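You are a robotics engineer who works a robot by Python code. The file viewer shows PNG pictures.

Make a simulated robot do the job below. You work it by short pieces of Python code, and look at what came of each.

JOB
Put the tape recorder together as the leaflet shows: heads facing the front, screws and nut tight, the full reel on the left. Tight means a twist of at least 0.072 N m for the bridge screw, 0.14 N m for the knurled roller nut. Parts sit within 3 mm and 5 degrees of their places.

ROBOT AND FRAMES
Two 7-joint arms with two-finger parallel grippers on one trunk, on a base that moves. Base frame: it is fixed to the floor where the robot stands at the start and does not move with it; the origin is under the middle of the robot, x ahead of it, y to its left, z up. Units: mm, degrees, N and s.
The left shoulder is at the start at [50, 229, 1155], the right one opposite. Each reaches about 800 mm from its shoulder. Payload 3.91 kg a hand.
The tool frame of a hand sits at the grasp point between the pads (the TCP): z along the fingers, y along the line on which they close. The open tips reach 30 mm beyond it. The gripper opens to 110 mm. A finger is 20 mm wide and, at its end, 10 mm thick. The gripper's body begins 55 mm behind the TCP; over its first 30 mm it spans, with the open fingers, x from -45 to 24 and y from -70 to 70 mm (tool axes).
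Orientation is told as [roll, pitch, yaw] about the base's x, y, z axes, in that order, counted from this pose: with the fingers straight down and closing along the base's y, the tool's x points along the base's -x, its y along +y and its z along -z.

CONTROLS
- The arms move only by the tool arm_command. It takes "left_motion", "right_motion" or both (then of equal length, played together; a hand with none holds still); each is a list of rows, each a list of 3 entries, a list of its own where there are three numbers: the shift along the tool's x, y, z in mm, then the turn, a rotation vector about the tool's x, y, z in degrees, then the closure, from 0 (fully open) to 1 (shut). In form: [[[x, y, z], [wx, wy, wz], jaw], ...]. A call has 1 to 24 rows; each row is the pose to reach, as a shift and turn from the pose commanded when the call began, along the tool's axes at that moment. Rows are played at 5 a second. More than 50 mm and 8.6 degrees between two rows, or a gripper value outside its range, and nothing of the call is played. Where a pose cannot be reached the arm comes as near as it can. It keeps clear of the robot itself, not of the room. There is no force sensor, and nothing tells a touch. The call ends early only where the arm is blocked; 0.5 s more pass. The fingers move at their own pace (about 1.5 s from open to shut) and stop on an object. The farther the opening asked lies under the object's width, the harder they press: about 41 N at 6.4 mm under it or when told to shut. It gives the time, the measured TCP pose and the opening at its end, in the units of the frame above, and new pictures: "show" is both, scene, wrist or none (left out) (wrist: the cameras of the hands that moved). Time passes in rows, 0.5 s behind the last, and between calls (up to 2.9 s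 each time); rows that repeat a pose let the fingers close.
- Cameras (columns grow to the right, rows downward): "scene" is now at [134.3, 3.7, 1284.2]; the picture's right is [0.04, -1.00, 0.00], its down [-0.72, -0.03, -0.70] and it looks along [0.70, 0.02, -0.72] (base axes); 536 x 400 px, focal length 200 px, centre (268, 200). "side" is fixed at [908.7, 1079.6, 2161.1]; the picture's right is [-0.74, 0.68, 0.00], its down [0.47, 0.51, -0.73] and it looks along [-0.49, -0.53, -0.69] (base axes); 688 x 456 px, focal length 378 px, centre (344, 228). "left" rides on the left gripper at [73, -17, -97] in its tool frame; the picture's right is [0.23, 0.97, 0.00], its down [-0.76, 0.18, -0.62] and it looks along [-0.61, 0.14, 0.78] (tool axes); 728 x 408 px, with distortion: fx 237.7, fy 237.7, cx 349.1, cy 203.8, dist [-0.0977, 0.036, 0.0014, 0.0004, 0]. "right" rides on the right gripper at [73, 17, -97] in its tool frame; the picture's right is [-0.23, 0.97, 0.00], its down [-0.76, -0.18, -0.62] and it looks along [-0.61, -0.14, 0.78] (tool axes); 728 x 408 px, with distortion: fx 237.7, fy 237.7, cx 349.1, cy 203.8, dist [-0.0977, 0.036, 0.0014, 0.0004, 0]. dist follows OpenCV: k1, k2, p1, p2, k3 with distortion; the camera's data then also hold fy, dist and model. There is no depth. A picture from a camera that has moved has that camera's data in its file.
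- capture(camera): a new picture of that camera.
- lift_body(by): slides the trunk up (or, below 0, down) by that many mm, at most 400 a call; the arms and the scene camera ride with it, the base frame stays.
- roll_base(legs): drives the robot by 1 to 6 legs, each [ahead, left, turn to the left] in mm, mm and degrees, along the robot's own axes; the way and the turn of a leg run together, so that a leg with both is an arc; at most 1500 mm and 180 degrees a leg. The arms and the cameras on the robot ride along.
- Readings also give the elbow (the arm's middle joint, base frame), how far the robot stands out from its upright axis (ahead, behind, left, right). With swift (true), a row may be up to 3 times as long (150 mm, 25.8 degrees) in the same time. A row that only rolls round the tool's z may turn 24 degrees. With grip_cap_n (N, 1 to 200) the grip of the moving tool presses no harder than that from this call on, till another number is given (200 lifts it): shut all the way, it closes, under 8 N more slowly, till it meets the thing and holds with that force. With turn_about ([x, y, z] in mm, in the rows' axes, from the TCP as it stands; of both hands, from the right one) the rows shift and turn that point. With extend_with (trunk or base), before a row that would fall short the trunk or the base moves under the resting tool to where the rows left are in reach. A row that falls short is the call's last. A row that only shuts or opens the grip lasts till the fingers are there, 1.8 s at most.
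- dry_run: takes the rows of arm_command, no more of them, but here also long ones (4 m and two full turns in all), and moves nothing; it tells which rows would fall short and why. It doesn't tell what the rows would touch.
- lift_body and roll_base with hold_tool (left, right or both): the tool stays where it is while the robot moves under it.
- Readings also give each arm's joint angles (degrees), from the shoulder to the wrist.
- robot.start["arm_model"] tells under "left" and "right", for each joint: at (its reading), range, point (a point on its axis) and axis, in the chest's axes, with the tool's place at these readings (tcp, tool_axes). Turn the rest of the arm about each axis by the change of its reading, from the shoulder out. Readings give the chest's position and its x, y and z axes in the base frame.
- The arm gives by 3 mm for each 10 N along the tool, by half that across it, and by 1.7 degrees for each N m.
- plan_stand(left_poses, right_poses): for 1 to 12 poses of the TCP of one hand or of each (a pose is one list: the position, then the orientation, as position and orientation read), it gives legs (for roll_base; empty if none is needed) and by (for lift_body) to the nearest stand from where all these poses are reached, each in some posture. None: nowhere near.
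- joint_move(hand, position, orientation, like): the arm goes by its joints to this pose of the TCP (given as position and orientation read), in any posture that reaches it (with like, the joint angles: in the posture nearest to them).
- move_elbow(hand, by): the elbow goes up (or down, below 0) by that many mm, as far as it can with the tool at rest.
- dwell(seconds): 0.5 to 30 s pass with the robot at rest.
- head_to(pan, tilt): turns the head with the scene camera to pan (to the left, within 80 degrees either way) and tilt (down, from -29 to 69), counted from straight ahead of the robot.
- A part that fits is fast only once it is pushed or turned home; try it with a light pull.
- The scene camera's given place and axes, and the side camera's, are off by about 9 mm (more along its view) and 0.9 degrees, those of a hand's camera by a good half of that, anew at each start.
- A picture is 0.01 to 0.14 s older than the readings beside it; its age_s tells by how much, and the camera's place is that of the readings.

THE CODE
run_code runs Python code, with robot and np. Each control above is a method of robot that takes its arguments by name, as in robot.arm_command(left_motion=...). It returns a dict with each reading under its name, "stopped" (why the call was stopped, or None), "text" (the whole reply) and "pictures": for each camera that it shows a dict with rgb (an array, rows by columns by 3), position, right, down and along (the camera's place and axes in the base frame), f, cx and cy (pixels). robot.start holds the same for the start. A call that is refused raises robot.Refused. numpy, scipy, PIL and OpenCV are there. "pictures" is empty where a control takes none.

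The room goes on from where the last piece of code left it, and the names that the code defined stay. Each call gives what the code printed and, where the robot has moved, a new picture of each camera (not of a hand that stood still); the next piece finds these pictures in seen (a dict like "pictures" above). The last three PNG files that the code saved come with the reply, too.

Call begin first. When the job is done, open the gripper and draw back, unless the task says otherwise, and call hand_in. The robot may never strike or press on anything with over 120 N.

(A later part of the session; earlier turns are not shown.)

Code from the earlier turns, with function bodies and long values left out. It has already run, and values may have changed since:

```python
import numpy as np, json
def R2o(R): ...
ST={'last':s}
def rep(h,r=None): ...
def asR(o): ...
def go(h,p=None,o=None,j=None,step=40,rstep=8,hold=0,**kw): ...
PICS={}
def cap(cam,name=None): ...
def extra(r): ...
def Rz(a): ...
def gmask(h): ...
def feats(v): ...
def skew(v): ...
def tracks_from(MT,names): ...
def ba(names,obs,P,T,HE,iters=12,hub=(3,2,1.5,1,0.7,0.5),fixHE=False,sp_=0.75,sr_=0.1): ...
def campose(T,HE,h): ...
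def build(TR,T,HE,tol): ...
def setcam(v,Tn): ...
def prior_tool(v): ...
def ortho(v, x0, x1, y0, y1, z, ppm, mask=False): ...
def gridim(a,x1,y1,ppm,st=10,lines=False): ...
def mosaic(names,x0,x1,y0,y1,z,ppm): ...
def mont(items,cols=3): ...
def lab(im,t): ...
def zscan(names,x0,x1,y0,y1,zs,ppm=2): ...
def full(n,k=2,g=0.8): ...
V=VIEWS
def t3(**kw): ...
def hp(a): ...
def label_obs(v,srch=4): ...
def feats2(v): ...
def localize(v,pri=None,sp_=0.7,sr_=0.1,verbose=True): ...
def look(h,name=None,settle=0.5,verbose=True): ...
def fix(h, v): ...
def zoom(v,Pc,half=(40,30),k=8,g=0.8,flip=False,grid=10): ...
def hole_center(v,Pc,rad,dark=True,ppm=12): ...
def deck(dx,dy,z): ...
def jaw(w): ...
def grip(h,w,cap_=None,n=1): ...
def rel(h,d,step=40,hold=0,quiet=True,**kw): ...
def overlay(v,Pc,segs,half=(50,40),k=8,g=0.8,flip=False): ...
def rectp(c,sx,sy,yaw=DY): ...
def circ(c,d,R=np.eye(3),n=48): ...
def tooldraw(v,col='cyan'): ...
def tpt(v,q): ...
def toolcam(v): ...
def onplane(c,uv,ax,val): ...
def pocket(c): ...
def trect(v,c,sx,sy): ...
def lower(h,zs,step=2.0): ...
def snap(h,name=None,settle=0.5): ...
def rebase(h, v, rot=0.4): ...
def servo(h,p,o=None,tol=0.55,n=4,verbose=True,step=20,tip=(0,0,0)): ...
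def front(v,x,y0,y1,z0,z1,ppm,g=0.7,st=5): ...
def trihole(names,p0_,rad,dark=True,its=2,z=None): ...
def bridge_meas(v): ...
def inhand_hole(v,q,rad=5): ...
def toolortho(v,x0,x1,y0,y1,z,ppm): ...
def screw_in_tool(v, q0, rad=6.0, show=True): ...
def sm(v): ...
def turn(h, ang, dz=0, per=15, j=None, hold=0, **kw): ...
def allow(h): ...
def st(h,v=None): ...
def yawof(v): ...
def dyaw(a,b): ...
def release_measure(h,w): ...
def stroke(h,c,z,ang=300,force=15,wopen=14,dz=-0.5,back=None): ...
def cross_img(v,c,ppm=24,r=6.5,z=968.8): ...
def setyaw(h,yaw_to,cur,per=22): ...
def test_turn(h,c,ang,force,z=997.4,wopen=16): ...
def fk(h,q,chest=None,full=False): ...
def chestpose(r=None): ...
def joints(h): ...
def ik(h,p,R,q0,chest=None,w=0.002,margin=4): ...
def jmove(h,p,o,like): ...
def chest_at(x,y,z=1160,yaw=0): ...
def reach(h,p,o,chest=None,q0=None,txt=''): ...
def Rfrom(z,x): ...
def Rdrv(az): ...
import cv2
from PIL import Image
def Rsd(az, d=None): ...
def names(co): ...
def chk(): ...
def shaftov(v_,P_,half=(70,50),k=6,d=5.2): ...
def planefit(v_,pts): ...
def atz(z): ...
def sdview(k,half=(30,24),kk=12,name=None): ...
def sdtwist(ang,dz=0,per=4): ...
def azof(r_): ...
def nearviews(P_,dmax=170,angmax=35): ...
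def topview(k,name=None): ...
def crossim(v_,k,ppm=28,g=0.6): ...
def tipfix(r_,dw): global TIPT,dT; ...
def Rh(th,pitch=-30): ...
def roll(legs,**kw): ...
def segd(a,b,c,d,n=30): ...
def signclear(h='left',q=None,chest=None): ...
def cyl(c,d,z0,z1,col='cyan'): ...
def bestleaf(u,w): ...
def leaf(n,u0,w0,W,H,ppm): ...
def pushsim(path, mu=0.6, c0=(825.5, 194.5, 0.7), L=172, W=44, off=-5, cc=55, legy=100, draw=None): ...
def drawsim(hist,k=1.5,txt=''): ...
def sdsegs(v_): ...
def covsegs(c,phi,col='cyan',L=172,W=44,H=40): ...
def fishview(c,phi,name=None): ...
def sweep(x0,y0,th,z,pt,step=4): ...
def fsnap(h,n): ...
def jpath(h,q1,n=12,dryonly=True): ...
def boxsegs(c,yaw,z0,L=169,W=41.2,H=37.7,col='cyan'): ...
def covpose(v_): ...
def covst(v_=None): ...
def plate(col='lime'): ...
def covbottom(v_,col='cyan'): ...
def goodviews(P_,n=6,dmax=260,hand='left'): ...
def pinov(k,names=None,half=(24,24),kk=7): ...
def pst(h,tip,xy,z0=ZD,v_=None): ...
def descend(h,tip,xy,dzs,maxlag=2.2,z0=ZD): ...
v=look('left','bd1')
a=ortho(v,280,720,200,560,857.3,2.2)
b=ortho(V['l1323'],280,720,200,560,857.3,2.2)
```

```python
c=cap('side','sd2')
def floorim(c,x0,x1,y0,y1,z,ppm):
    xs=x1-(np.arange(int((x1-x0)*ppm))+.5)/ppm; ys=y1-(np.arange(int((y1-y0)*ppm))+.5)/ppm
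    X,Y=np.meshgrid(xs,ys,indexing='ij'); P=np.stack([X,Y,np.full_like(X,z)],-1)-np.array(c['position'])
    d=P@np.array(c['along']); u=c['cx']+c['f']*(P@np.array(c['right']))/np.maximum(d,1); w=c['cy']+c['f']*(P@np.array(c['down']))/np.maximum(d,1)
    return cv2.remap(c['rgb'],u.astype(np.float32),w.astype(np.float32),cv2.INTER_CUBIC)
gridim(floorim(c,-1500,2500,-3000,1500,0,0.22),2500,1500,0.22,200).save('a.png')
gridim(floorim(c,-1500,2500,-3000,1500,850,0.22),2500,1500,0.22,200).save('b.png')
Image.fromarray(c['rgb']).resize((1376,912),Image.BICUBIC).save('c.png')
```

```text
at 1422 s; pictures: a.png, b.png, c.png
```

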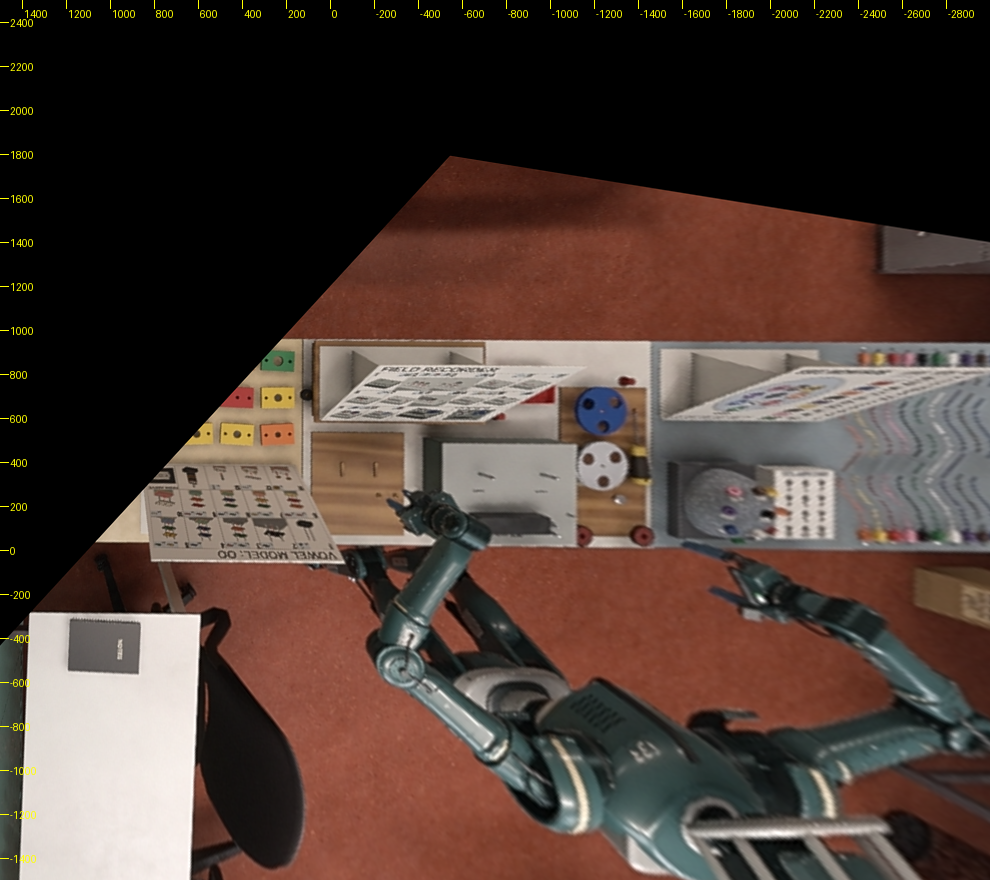

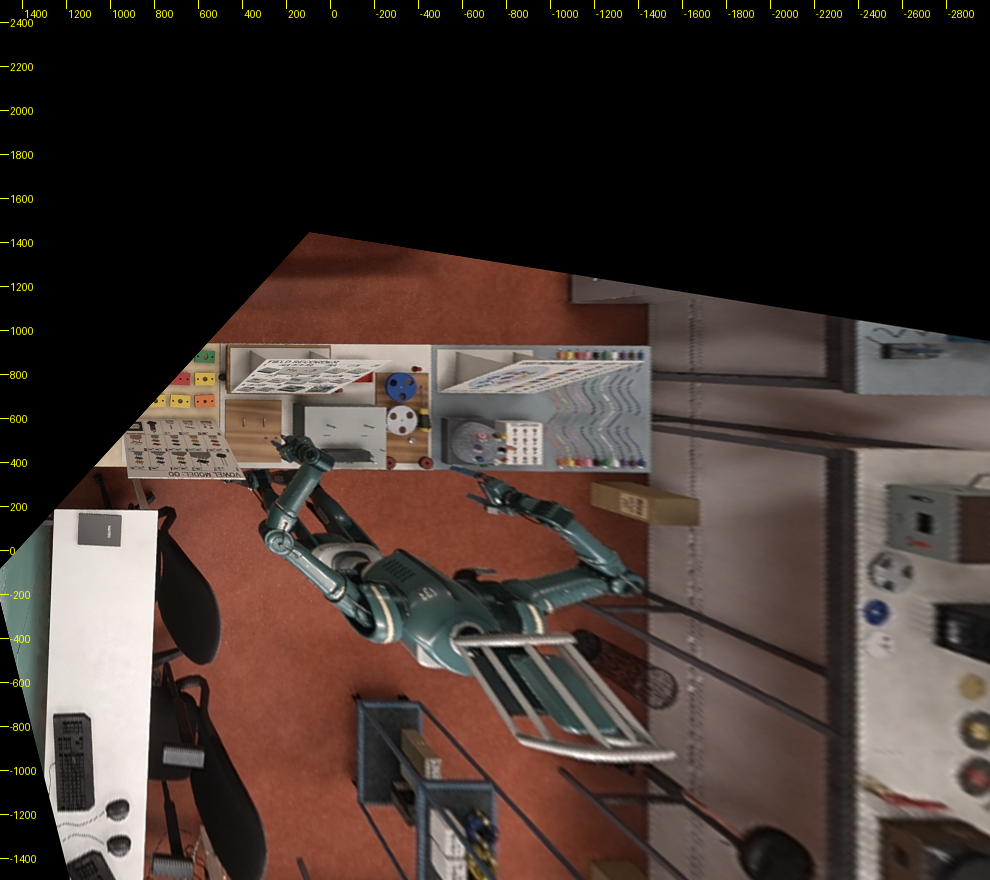

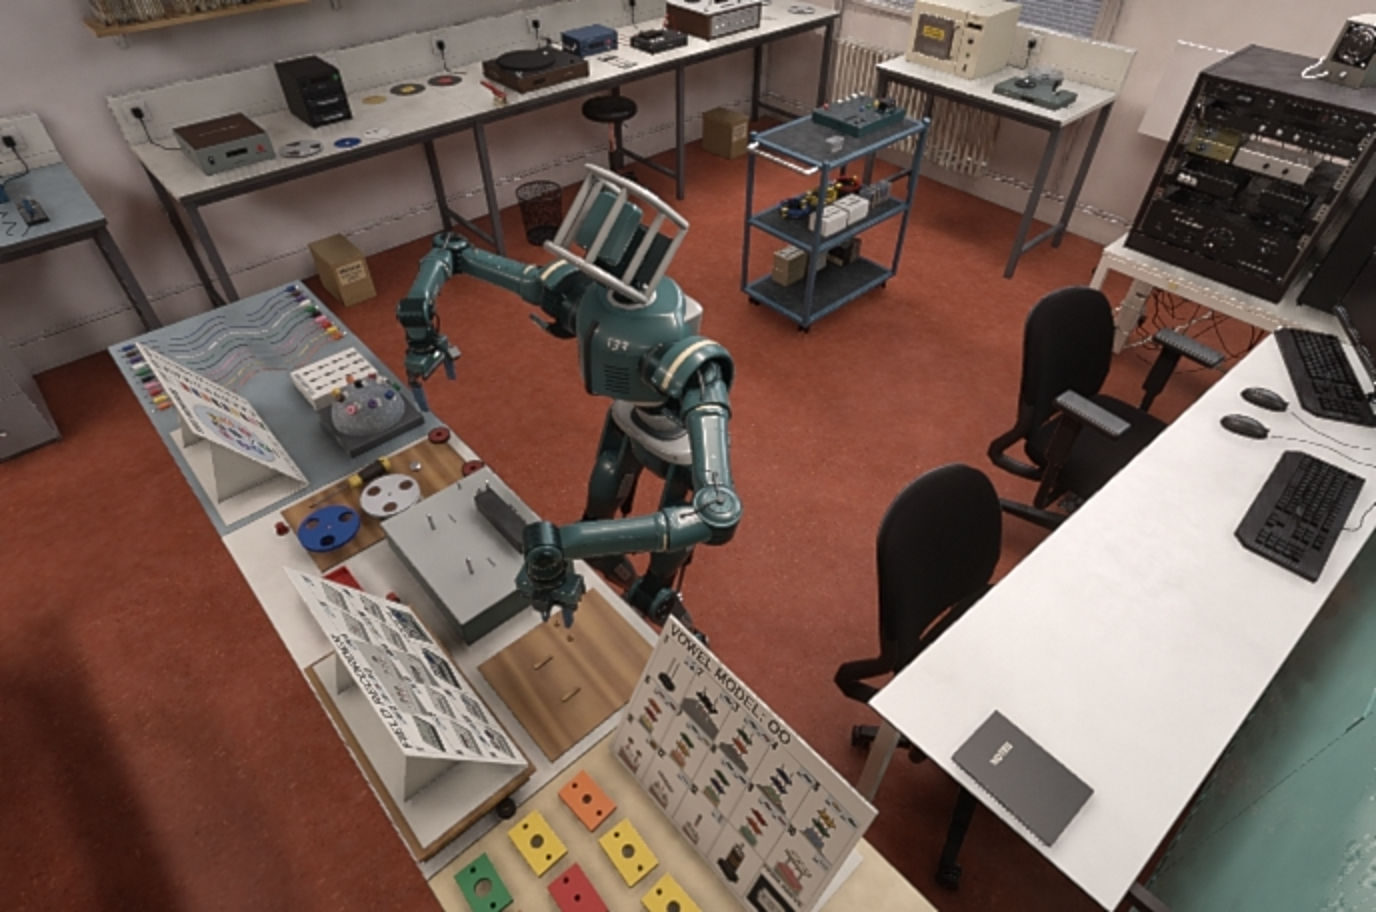

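```python
r=robot.head_to(pan=0,tilt=25); ST['last']=r; c=r['pictures']['scene']; PICS['h0']=c
print(r['text'])
gridim(floorim(c,500,3500,-2500,2500,0,0.2),3500,2500,0.2,200).save('a.png')
gridim(floorim(c,500,3500,-2500,2500,880,0.2),3500,2500,0.2,200).save('b.png')
Image.fromarray(c['rgb']).resize((1340,1000),Image.BICUBIC).save('c.png')
print(robot.start['arm_model']['right'])
```

```text
clock: 1423.1
left_position: [540.0, 341.5, 1009.8]
left_orientation: [0.2, 0.2, 29.9]
left_opening: 33.4
left_joint angles: [76.4, 53.9, -71.6, 85.1, -98.6, 96.9, -120.9]
left_elbow: [270.2, 470.0, 1167.1]
right_position: [398.0, -299.7, 1080.9]
right_orientation: [-0.1, 0.2, -60.1]
right_opening: 109.9
right_joint angles: [106.8, 71.7, -96.7, 121.6, -80.4, 95.2, -69.6]
right_elbow: [192.6, -516.0, 1238.9]
trunk travel left (down, up): [-426.0, 77.0]
robot x, y, heading: [27.7, -0.5, 0.5]
stands out: [562.0, 295.0, 535.0, 581.0]
chest position: [28.5, -0.5, 1208.8]
chest axes: [[1.0, 0.004, 0.0], [-0.004, 1.0, 0.0], [0.0, 0.0, 1.0]]
head pan, tilt: [0.0, 24.9]
{'at': [108.35, 41.0, -64.68, 116.35, -58.28, 115.16, -94.2], 'range': [[-66.0, 170.0], [-23.0, 147.0], [-147.0, 147.0], [2.0, 144.0], [-164.0, 164.0], [-115.0, 115.0], [-172.0, 172.0]], 'point': [[50.0, -164.6, 0.0], [50.0, -229.0, 0.0], [116.6, -290.0, 22.1], [280.6, -418.7, 85.5], [303.6, -337.8, 135.9], [317.0, -153.7, 222.7], [317.0, -153.6, 167.7]], 'axis': [[0.0, -1.0, 0.0], [0.3148, 0.0, -0.9492], [0.7164, -0.656, 0.2376], [-0.5509, -0.3228, 0.7696], [0.0658, 0.9025, 0.4257], [-0.9973, 0.0728, -0.0002], [0.0002, 0.0005, -1.0]], 'slides': [False, False, False, False, False, False, False], 'tcp': [317.1, -153.6, 32.7], 'tool_axes': [[-1.0, -0.0005, -0.0002], [-0.0005, 1.0, 0.0005], [0.0002, 0.0005, -1.0]]}
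at 1423 s; pictures: scene, side, a.png, b.png, c.png
```

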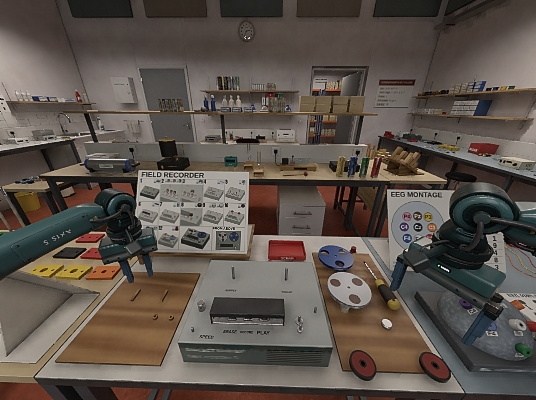

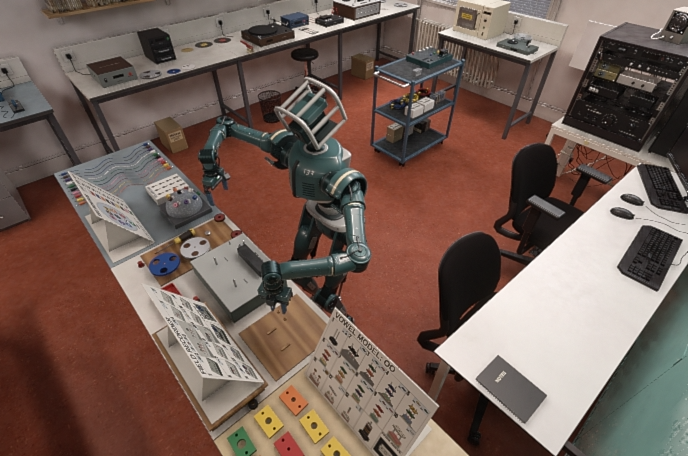

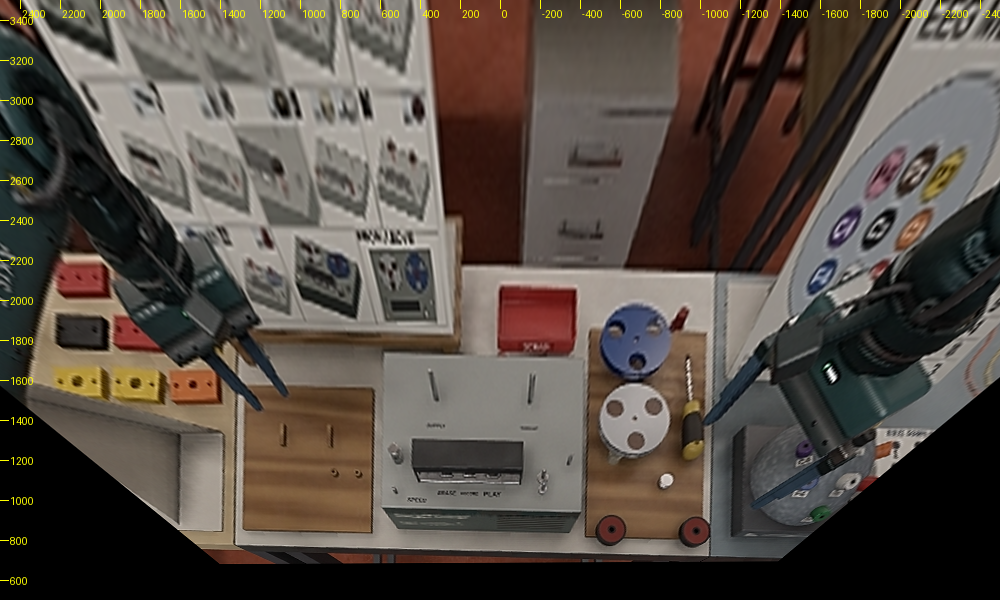

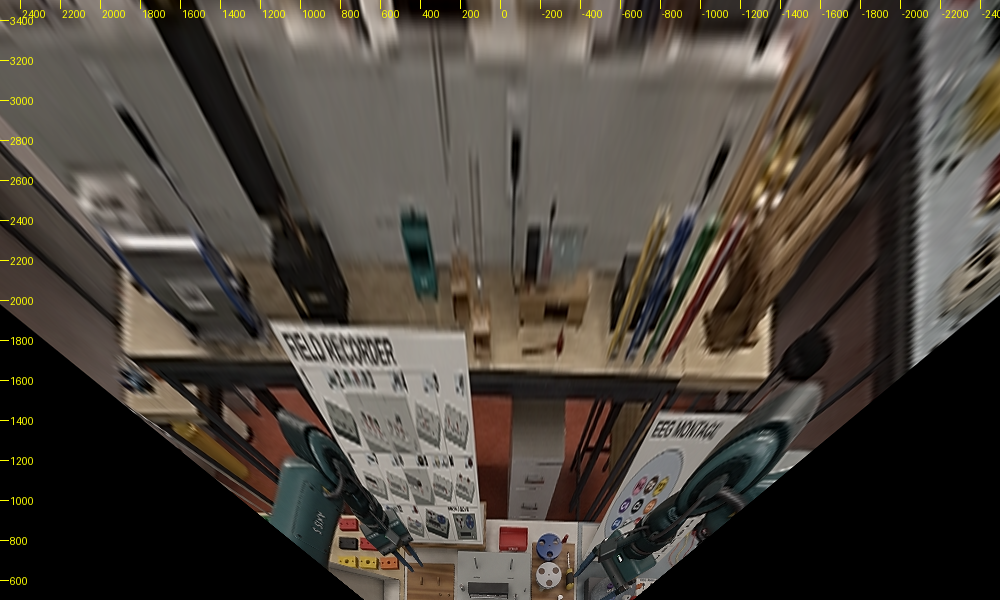

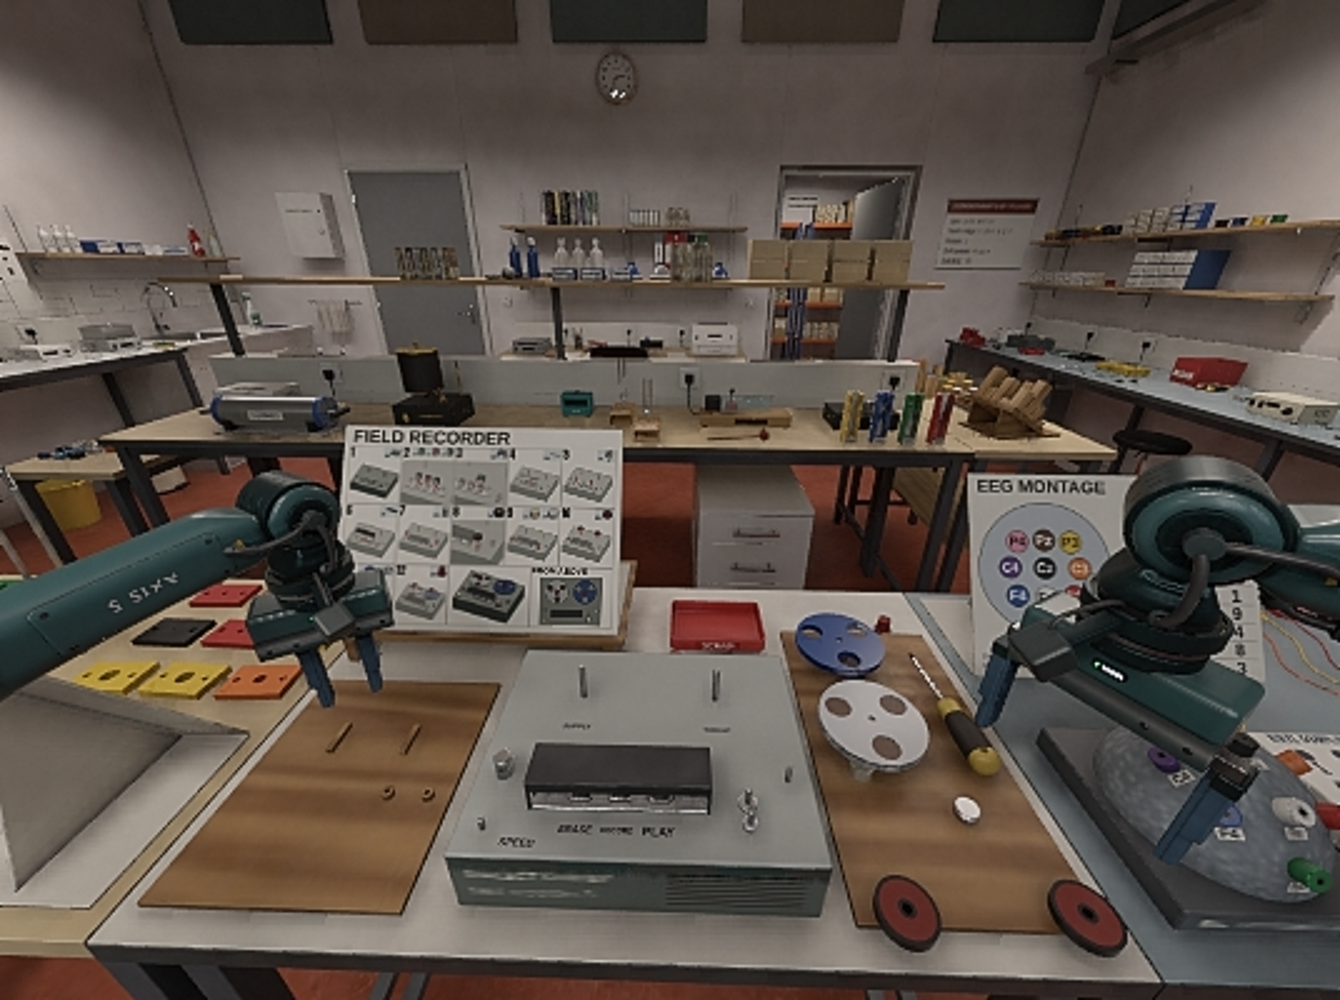

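```python
go('left',[400,230,1100],[0,0,60],j=jaw(60),quiet=False)
go('right',[400,-230,1100],[0,0,-60],j=jaw(60),quiet=False)
r=roll([[-250,-100,0]])
for q in ([20,12,-10,110,0,60,0],[10,10,-15,120,0,90,0],[30,15,-30,120,-20,100,-20],[50,15,-20,110,0,110,0]):
    for h in ('left','right'):
        p,R,pts=fk(h,q,chest_at(0,0,1209),True); print(h,q,np.round(p),np.round(R2o(R)),'elb',np.round(pts[3]),'wr',np.round(pts[5]),'z',np.round(R[:,2],2))
vv=[k for k in V if k.startswith('fl')]; print(vv)
mont([lab(Image.fromarray(V[k]['rgb']),k) for k in vv],2).save('a.png')
```

```text
left t=1424.7 p=[ 398.9  231.2 1100.7] o=[-0.1  0.2 60. ] open=59.9 err=[-1.1  1.2  0.7] rerr=[-0.22  0.01  0.  ] stop=None
right t=1426.4 p=[ 402.8 -228.8 1097.6] o=[ -0.1   0.2 -60.1] open=59.7 err=[ 2.8  1.2 -2.4] rerr=[ 0.12  0.19 -0.1 ] stop=None
None ['robot x, y, heading: [-221.8, -100.5, 0.2]', 'stands out: [433.0, 295.0, 548.0, 547.0]', 'chest position: [-224.9, -100.4, 1205.9]'] []
left t=1428.6 p=[ 143.9  132.1 1101.4] o=[-0.1  0.3 60. ] open=59.9 err=[0. 0. 0.] rerr=[0. 0. 0.] stop=None
   [ 84.7  57.6 -66.5 121.7 -82.  107.5 -55.4] [9.0, 382.2, 1197.7]
right t=1428.6 p=[ 149.5 -329.4 1098.8] o=[  0.    0.1 -60.2] open=59.7 err=[0. 0. 0.] rerr=[0. 0. 0.] stop=None
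   [107.2  59.6 -93.5 121.4 -76.4  95.2 -57.5] [-7.2, -585.8, 1257.3]
left [20, 12, -10, 110, 0, 60, 0] [ 383.  179. 1277.] [165.   8. 172.] elb [173. 290. 930.] wr [ 415.  224. 1095.] z [-0.17 -0.23  0.96]
right [20, 12, -10, 110, 0, 60, 0] [ 384. -179. 1277.] [-165.    8. -172.] elb [ 172. -290.  930.] wr [ 415. -224. 1095.] z [-0.17  0.23  0.96]
left [10, 10, -15, 120, 0, 90, 0] [ 239.  182. 1221.] [165.  36. 158.] elb [122. 278. 911.] wr [ 358.  186. 1073.] z [-0.63 -0.02  0.78]
right [10, 10, -15, 120, 0, 90, 0] [ 239. -182. 1221.] [-165.   36. -158.] elb [ 122. -278.  911.] wr [ 358. -186. 1073.] z [-0.63  0.02  0.78]
left [30, 15, -30, 120, -20, 100, -20] [ 191.  103. 1201.] [128.  66. 136.] elb [216. 300. 956.] wr [ 372.  135. 1154.] z [-0.95 -0.17  0.25]
right [30, 15, -30, 120, -20, 100, -20] [ 191. -103. 1201.] [-128.   66. -136.] elb [ 216. -300.  956.] wr [ 372. -135. 1154.] z [-0.95  0.17  0.25]
left [50, 15, -20, 110, 0, 110, 0] [ 235.  188. 1283.] [97. 65. 95.] elb [ 293.  303. 1030.] wr [ 425.  186. 1273.] z [-1.    0.01  0.05]
right [50, 15, -20, 110, 0, 110, 0] [ 235. -188. 1283.] [-97.  65. -95.] elb [ 293. -303. 1030.] wr [ 425. -186. 1273.] z [-1.   -0.01  0.05]
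['fl1', 'fl2', 'fl3', 'fl4', 'fl5', 'fl6', 'fl7']
at 1429 s; pictures: scene, right, left, side, a.png
```

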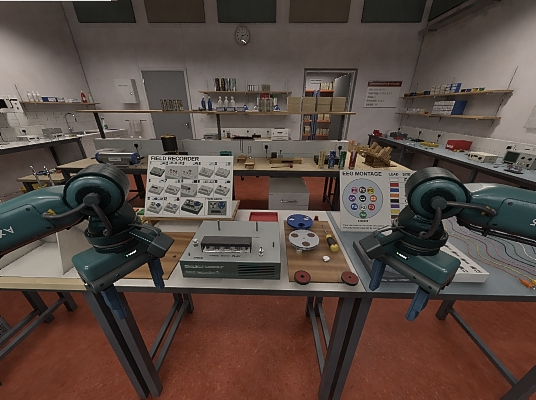

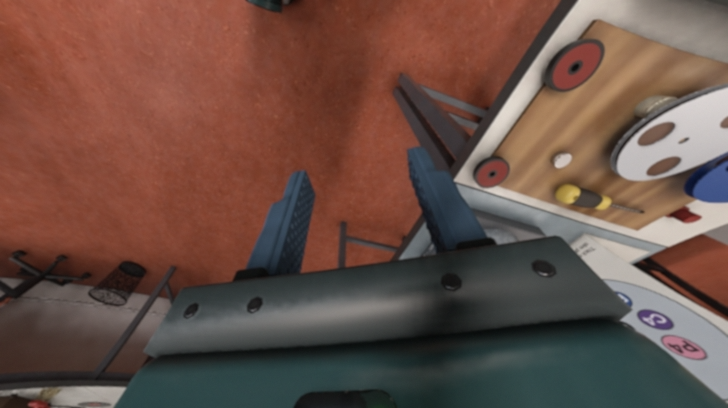

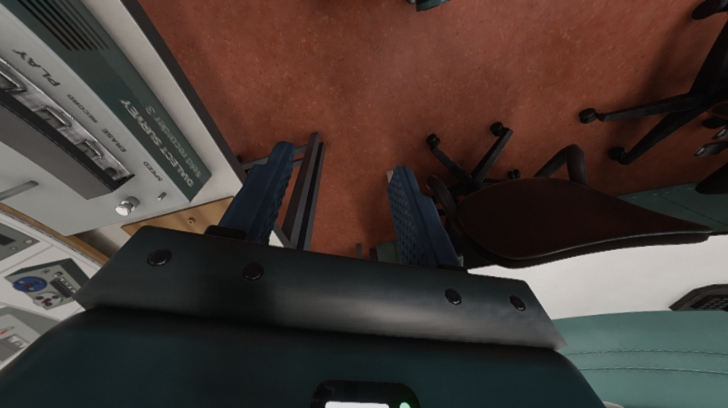

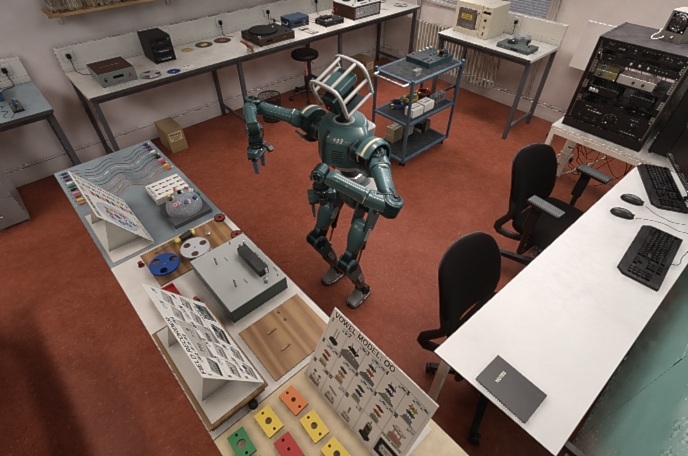

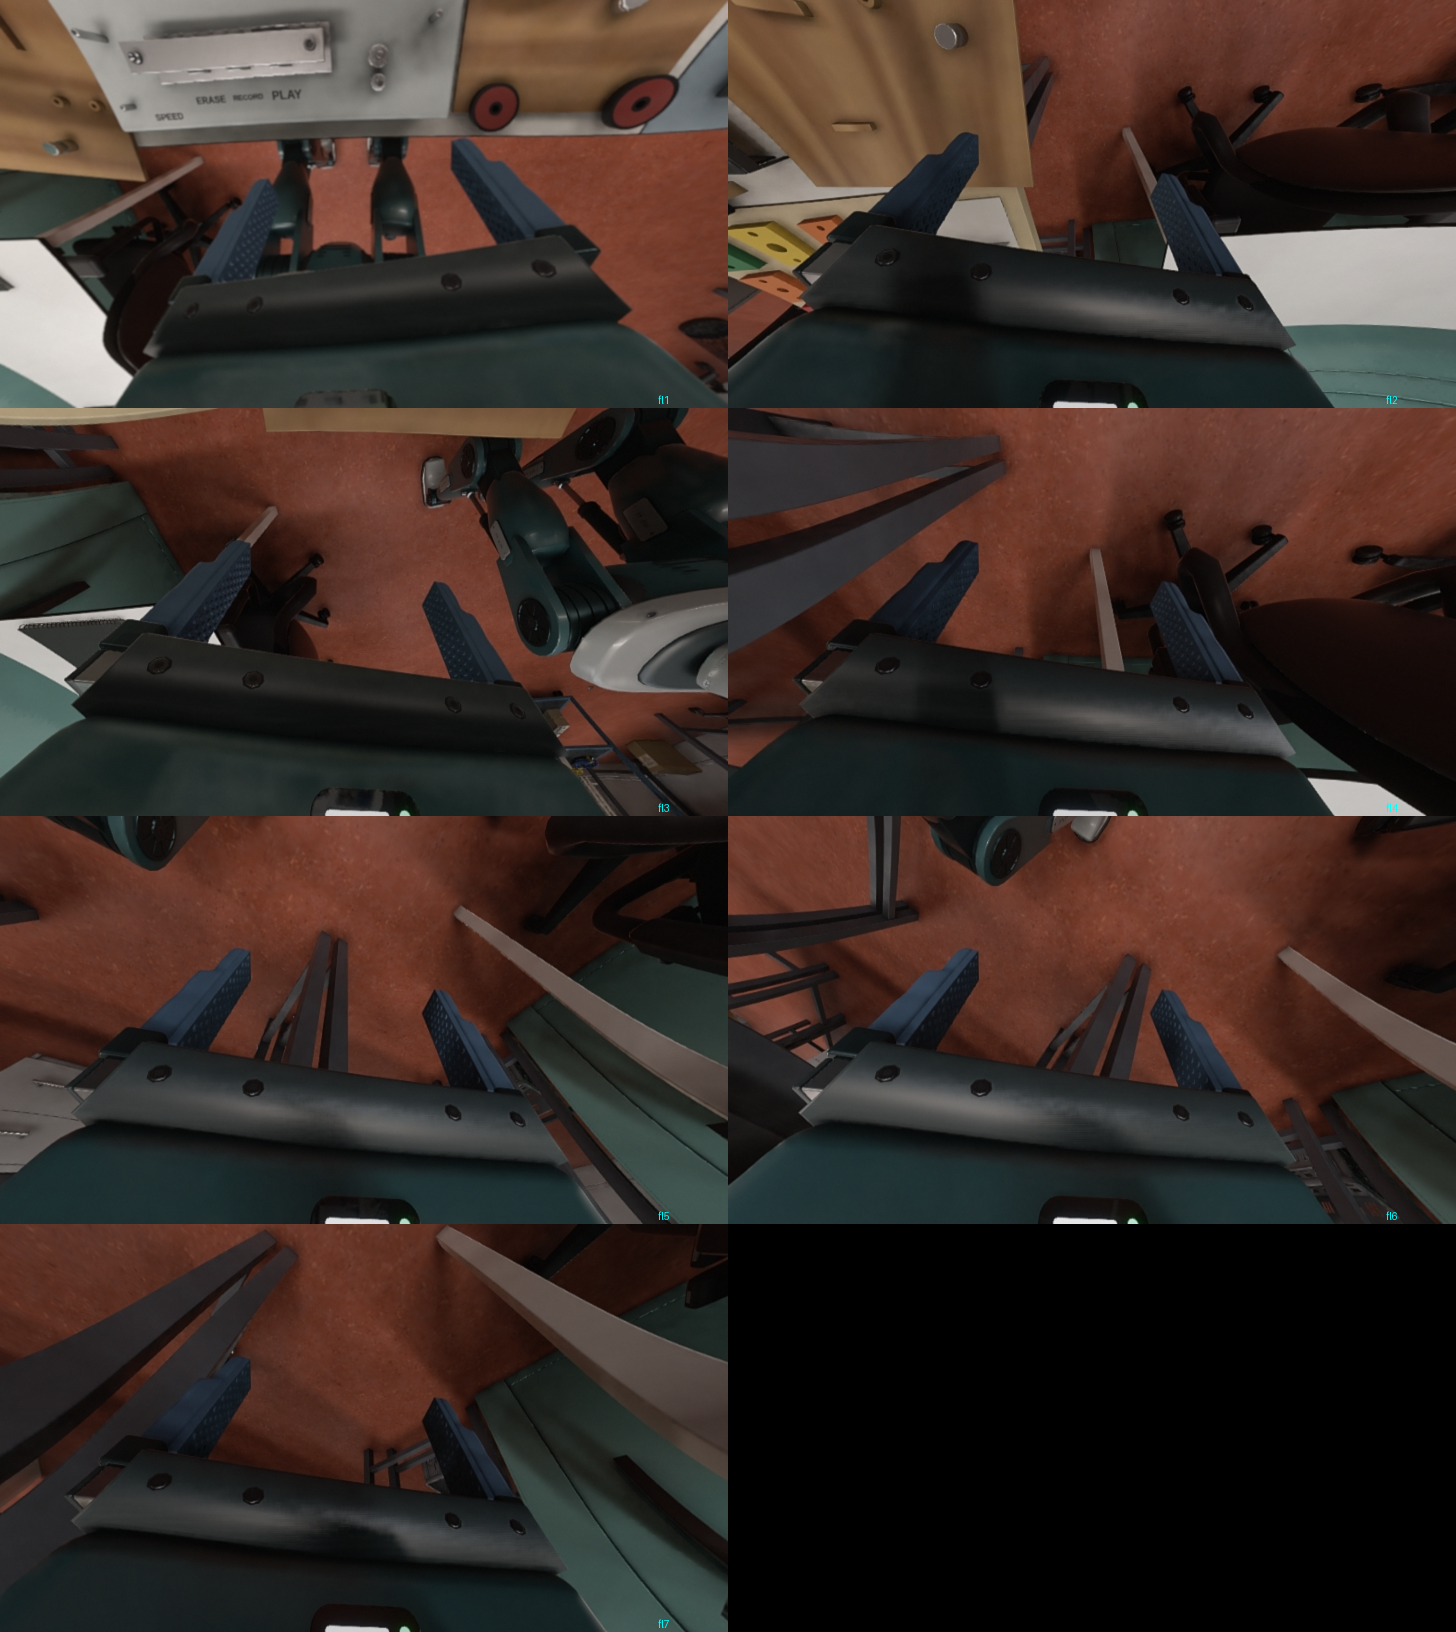

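```python
def bpose():
    x,y,a=ST['last']['robot x, y, heading']; return np.array([x,y,0.]),a
def B(p):
    b,a=bpose(); return b+Rz(a)@np.array(p,float)
def Bo(o):
    b,a=bpose(); return Rz(a)@asR(o)
def so(): print('stands out',ST['last']['stands out'],'base',ST['last']['robot x, y, heading'],'chest',ST['last']['chest position'])
go('left',B([340,200,830]),Bo([0,0,45]),quiet=False); print(joints('left'),ST['last']['left_elbow'])
go('right',B([340,-200,830]),Bo([0,0,-45]),quiet=False); print(joints('right'),ST['last']['right_elbow']); so()
for h in ('left','right'):
    r=robot.move_elbow(hand=h,by=-150); ST['last']=r; print(extra(r),joints(h),r[h+'_elbow'])
so()
```

```text
left t=1430.5 p=[117.2 100.6 832.1] o=[ 0.3 -0.2 45.2] open=59.9 err=[-0.3  -0.09  2.1 ] rerr=[0.35 0.07 0.  ] stop=None
[  59.1   52.7  -90.9  118.6 -119.2   77.5  -65.6] [-3.3, 363.8, 1099.4]
right t=1432.4 p=[ 116.7 -300.3  829.7] o=[  0.1  -0.1 -44.9] open=59.7 err=[-1.7  -0.79 -0.3 ] rerr=[ 0.   -0.14 -0.1 ] stop=None
[  76.    51.  -112.   118.6 -115.4   66.5  -60.1] [27.3, -558.0, 1146.3]
stands out [400.0, 295.0, 522.0, 525.0] base [-222.3, -100.7, 0.2] chest [-223.4, -100.9, 1205.4]
[] [  11.4   32.1  -31.2  118.1 -144.8  107.7  -92.9] [-106.8, 285.5, 946.0]
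[] [  24.3   45.2  -49.7  118.4 -132.5   96.1  -80.5] [-68.8, -537.8, 1000.8]
stands out [400.0, 295.0, 456.0, 509.0] base [-222.3, -100.7, 0.2] chest [-224.0, -100.6, 1206.5]
at 1436 s; pictures: scene, right, left, side
```

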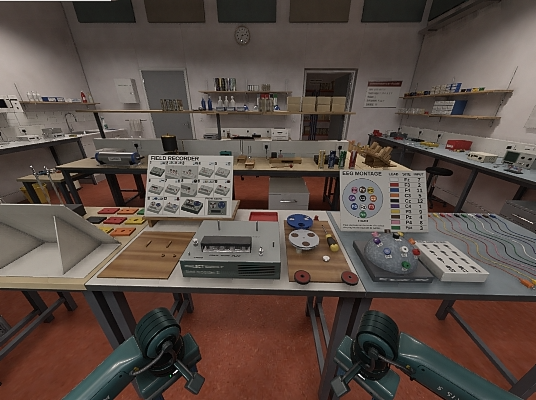

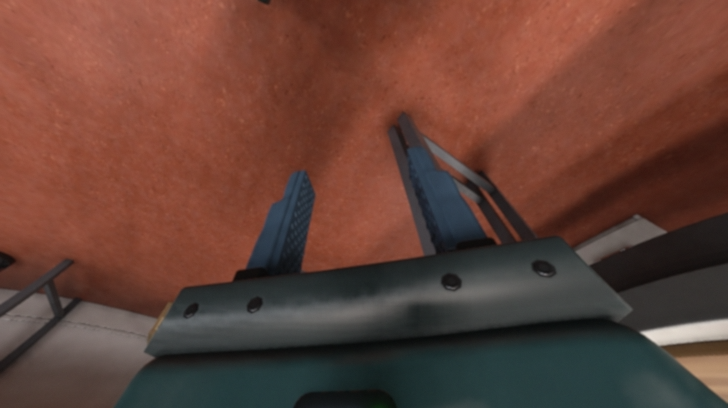

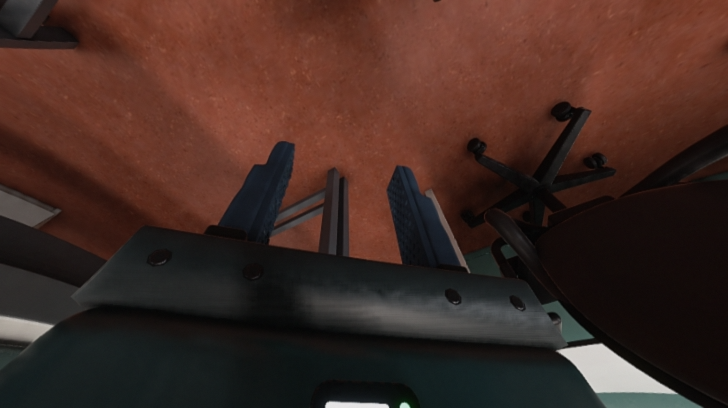

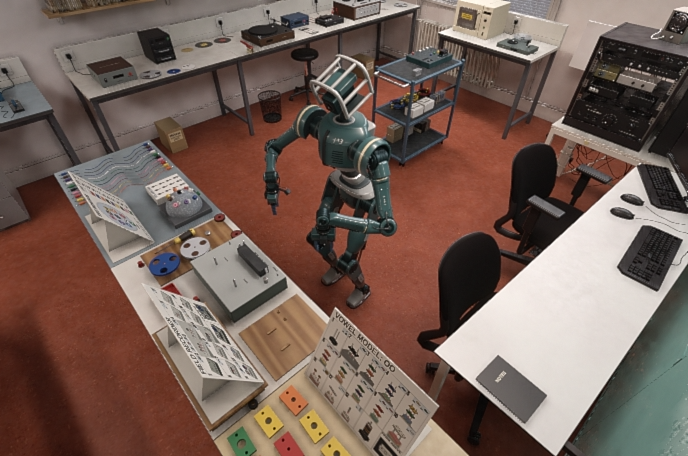

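```python
for q in ([-10,14,-15,105,-160,70,-90],[-15,12,-15,100,-150,60,-90],[-20,12,-15,100,-150,70,-90],[-20,15,-20,110,-150,80,-90]):
    for h in ('left',):
        p,R,pts=fk(h,q,chest_at(0,0,1206),True); print(h,q,np.round(p),np.round(R2o(R)),'elb',np.round(pts[3]),'wr',np.round(pts[5]),'z',np.round(R[:,2],2))
QT=[-15,14,-18,105,-150,70,-90]
for h in ('left','right'): jpath(h,QT,8)
```

```text
left [-10, 14, -15, 105, -160, 70, -90] [361. 162. 719.] [-22.   9.  72.] elb [ 17. 299. 905.] wr [304. 211. 893.] z [ 0.3  -0.26 -0.92]
left [-15, 12, -15, 100, -150, 60, -90] [325. 124. 684.] [-22.  22.  76.] elb [-10. 288. 907.] wr [273. 206. 847.] z [ 0.28 -0.43 -0.86]
left [-20, 12, -15, 100, -150, 70, -90] [247. 128. 656.] [-6. 24. 79.] elb [-36. 288. 913.] wr [241. 206. 829.] z [ 0.03 -0.41 -0.91]
left [-20, 15, -20, 110, -150, 80, -90] [228. 109. 702.] [-6. 24. 68.] elb [-35. 303. 916.] wr [239. 186. 876.] z [-0.06 -0.41 -0.91]
[115.  85. 812.] [-3.  3. 48.]
[112.  71. 795.] [-6.  6. 50.]
[108.  58. 779.] [-9.  9. 53.]
[103.  47. 762.] [-11.  12.  56.]
[ 97.  37. 746.] [-13.  15.  59.]
[ 90.  28. 730.] [-14.  17.  63.]
[ 82.  21. 714.] [-16.  20.  67.]
[ 72.  16. 699.] [-16.  22.  71.]
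every row is in reach
[ 119. -277.  816.] [  4.   3. -46.]
[ 119. -257.  802.] [  8.   6. -48.]
[ 117. -240.  788.] [ 11.   9. -51.]
[ 114. -227.  773.] [ 14.  12. -53.]
[ 109. -217.  757.] [ 15.  15. -57.]
[ 101. -212.  740.] [ 16.  18. -61.]
[  89. -210.  720.] [ 17.  20. -66.]
[  74. -211.  700.] [ 16.  22. -71.]
every row is in reach
at 1436 s; pictures: scene, side
```

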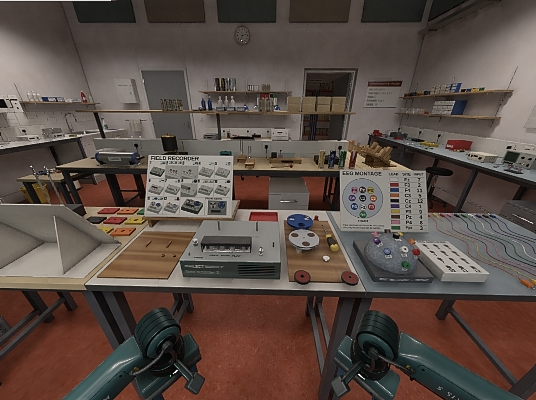

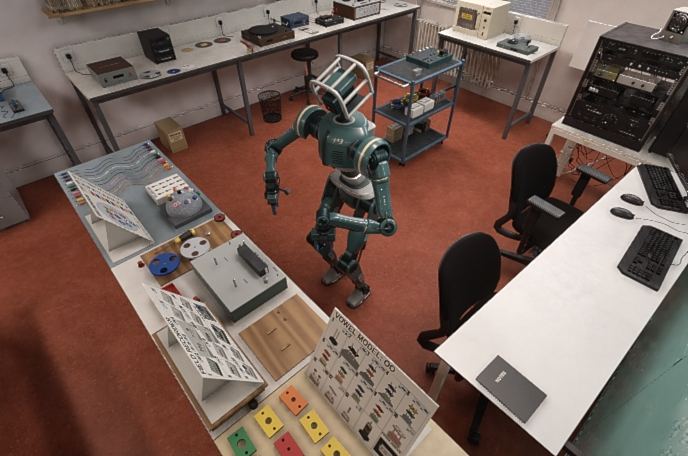

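```python
QT=np.array([-12,13,-10,106,-158,74,-90.])
def tuck(h):
    p,R=fk(h,QT); jmove(h,p,R,QT)
for h in ('left','right'): tuck(h)
so()
```

```text
[]
left t=1437.6 p=[122.3  82.1 718.2] o=[-17.7  11.6  77. ] open=59.9 err=[-1.01 -0.99  0.22] rerr=[-0.01  0.02  0.17] stop=None
[ -11.1   16.7  -13.4  106.  -156.4   72.5  -85.8] [-215.8, 213.4, 911.0]
[]
right t=1439.5 p=[ 125.3 -282.2  718.4] o=[ 17.7  11.5 -76.4] open=59.7 err=[ 1.01  0.21 -0.03] rerr=[-0.09 -0.03  0.12] stop=None
[ -11.    16.6  -13.   105.9 -156.2   72.9  -86.6] [-213.6, -413.3, 911.6]
stands out [396.0, 295.0, 375.0, 374.0] base [-222.3, -100.7, 0.2] chest [-223.9, -100.6, 1207.2]
at 1439 s; pictures: scene, right, left, side
```

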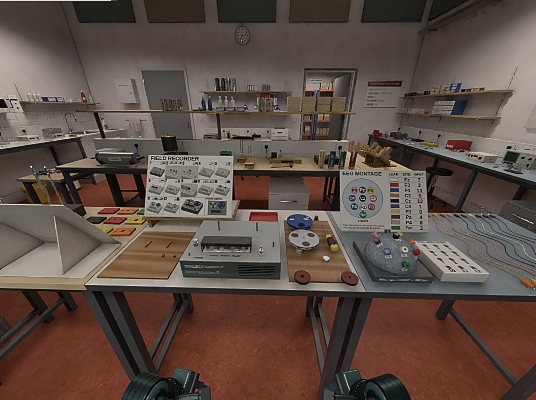

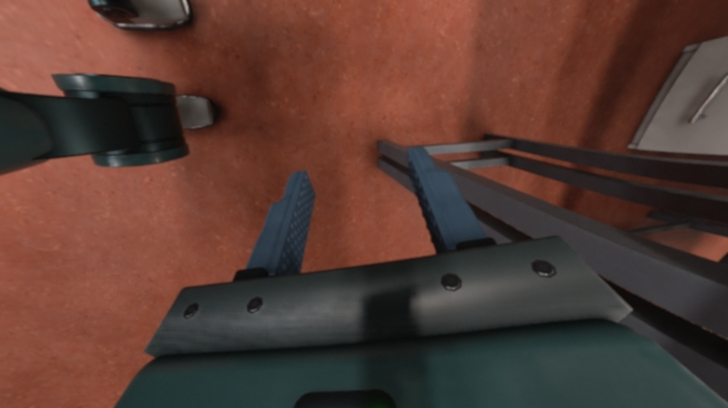

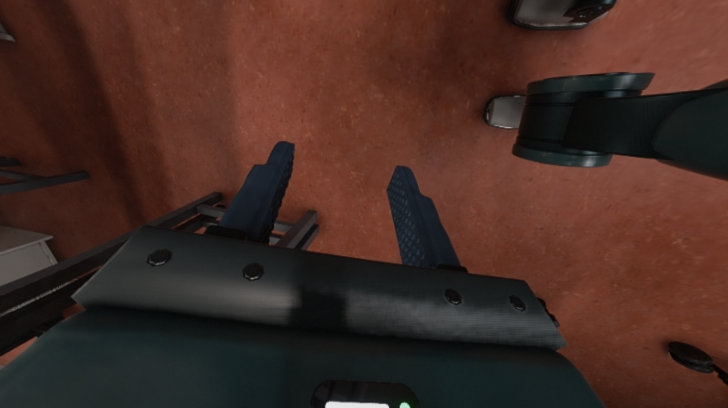

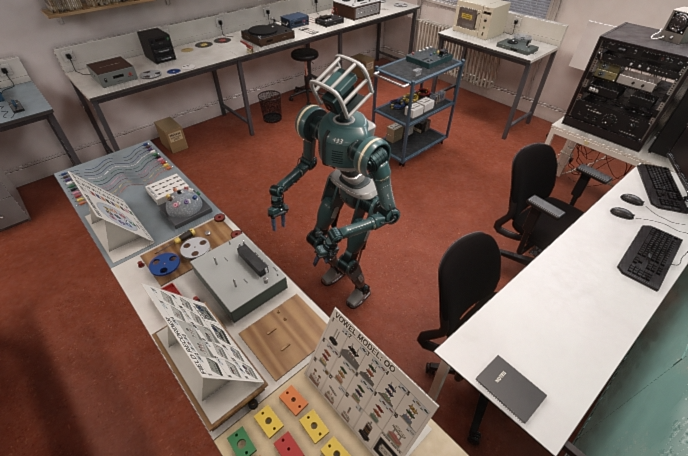

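```python
c=PICS['sd2']
def fl(c,uv,z=0):
    d=np.array(c['along'])+(uv[0]-c['cx'])/c['f']*np.array(c['right'])+(uv[1]-c['cy'])/c['f']*np.array(c['down']); p=np.array(c['position']); return p+d*(z-p[2])/d[2]
for n,uv in dict(trolley1=(402,165),trolley2=(374,148),bin=(271,121),box=(176,152),benchleg=(250,127),cab=(31,220)).items(): print(n,fl(c,uv))
r=roll([[0,-1100,0]])
r=robot.head_to(pan=-45,tilt=35); ST['last']=r; c=r['pictures']['scene']; PICS['h1']=c
Image.fromarray(c['rgb']).resize((1340,1000),Image.BICUBIC).save('c.png')
gridim(floorim(c,-600,2800,-3200,-400,0,0.3),2800,-400,0.3,200).save('a.png')
gridim(floorim(c,-600,2800,-3200,-400,850,0.3),2800,-400,0.3,200).save('b.png')
```

```text
trolley1 [-1686.96  -882.79     0.  ]
trolley2 [-1709.48 -1297.06     0.  ]
bin [-1241.33 -2538.67     0.  ]
box [ -116.21 -2653.48     0.  ]
benchleg [ -980.19 -2583.48     0.  ]
cab [ 1258.47 -2470.01     0.  ]
None ['robot x, y, heading: [-223.0, -1203.1, 0.5]', 'stands out: [396.0, 295.0, 375.0, 375.0]', 'chest position: [-221.2, -1205.2, 1207.2]'] []
left t=1449.2 p=[  127.2 -1021.5   718.7] o=[-17.7  11.5  77. ] open=59.9 err=[0. 0. 0.] rerr=[0. 0. 0.] stop=None
   [ -11.    16.8  -13.5  106.  -156.4   72.5  -85.8] [-208.8, -890.5, 910.1]
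right t=1449.2 p=[  128.7 -1387.4   718.6] o=[ 17.5  11.6 -76.3] open=59.7 err=[0. 0. 0.] rerr=[0. 0. 0.] stop=None
   [ -11.    16.7  -13.   106.  -156.1   73.   -86.6] [-207.0, -1520.4, 909.6]
at 1451 s; pictures: scene, right, left, side, c.png, a.png, b.png
```

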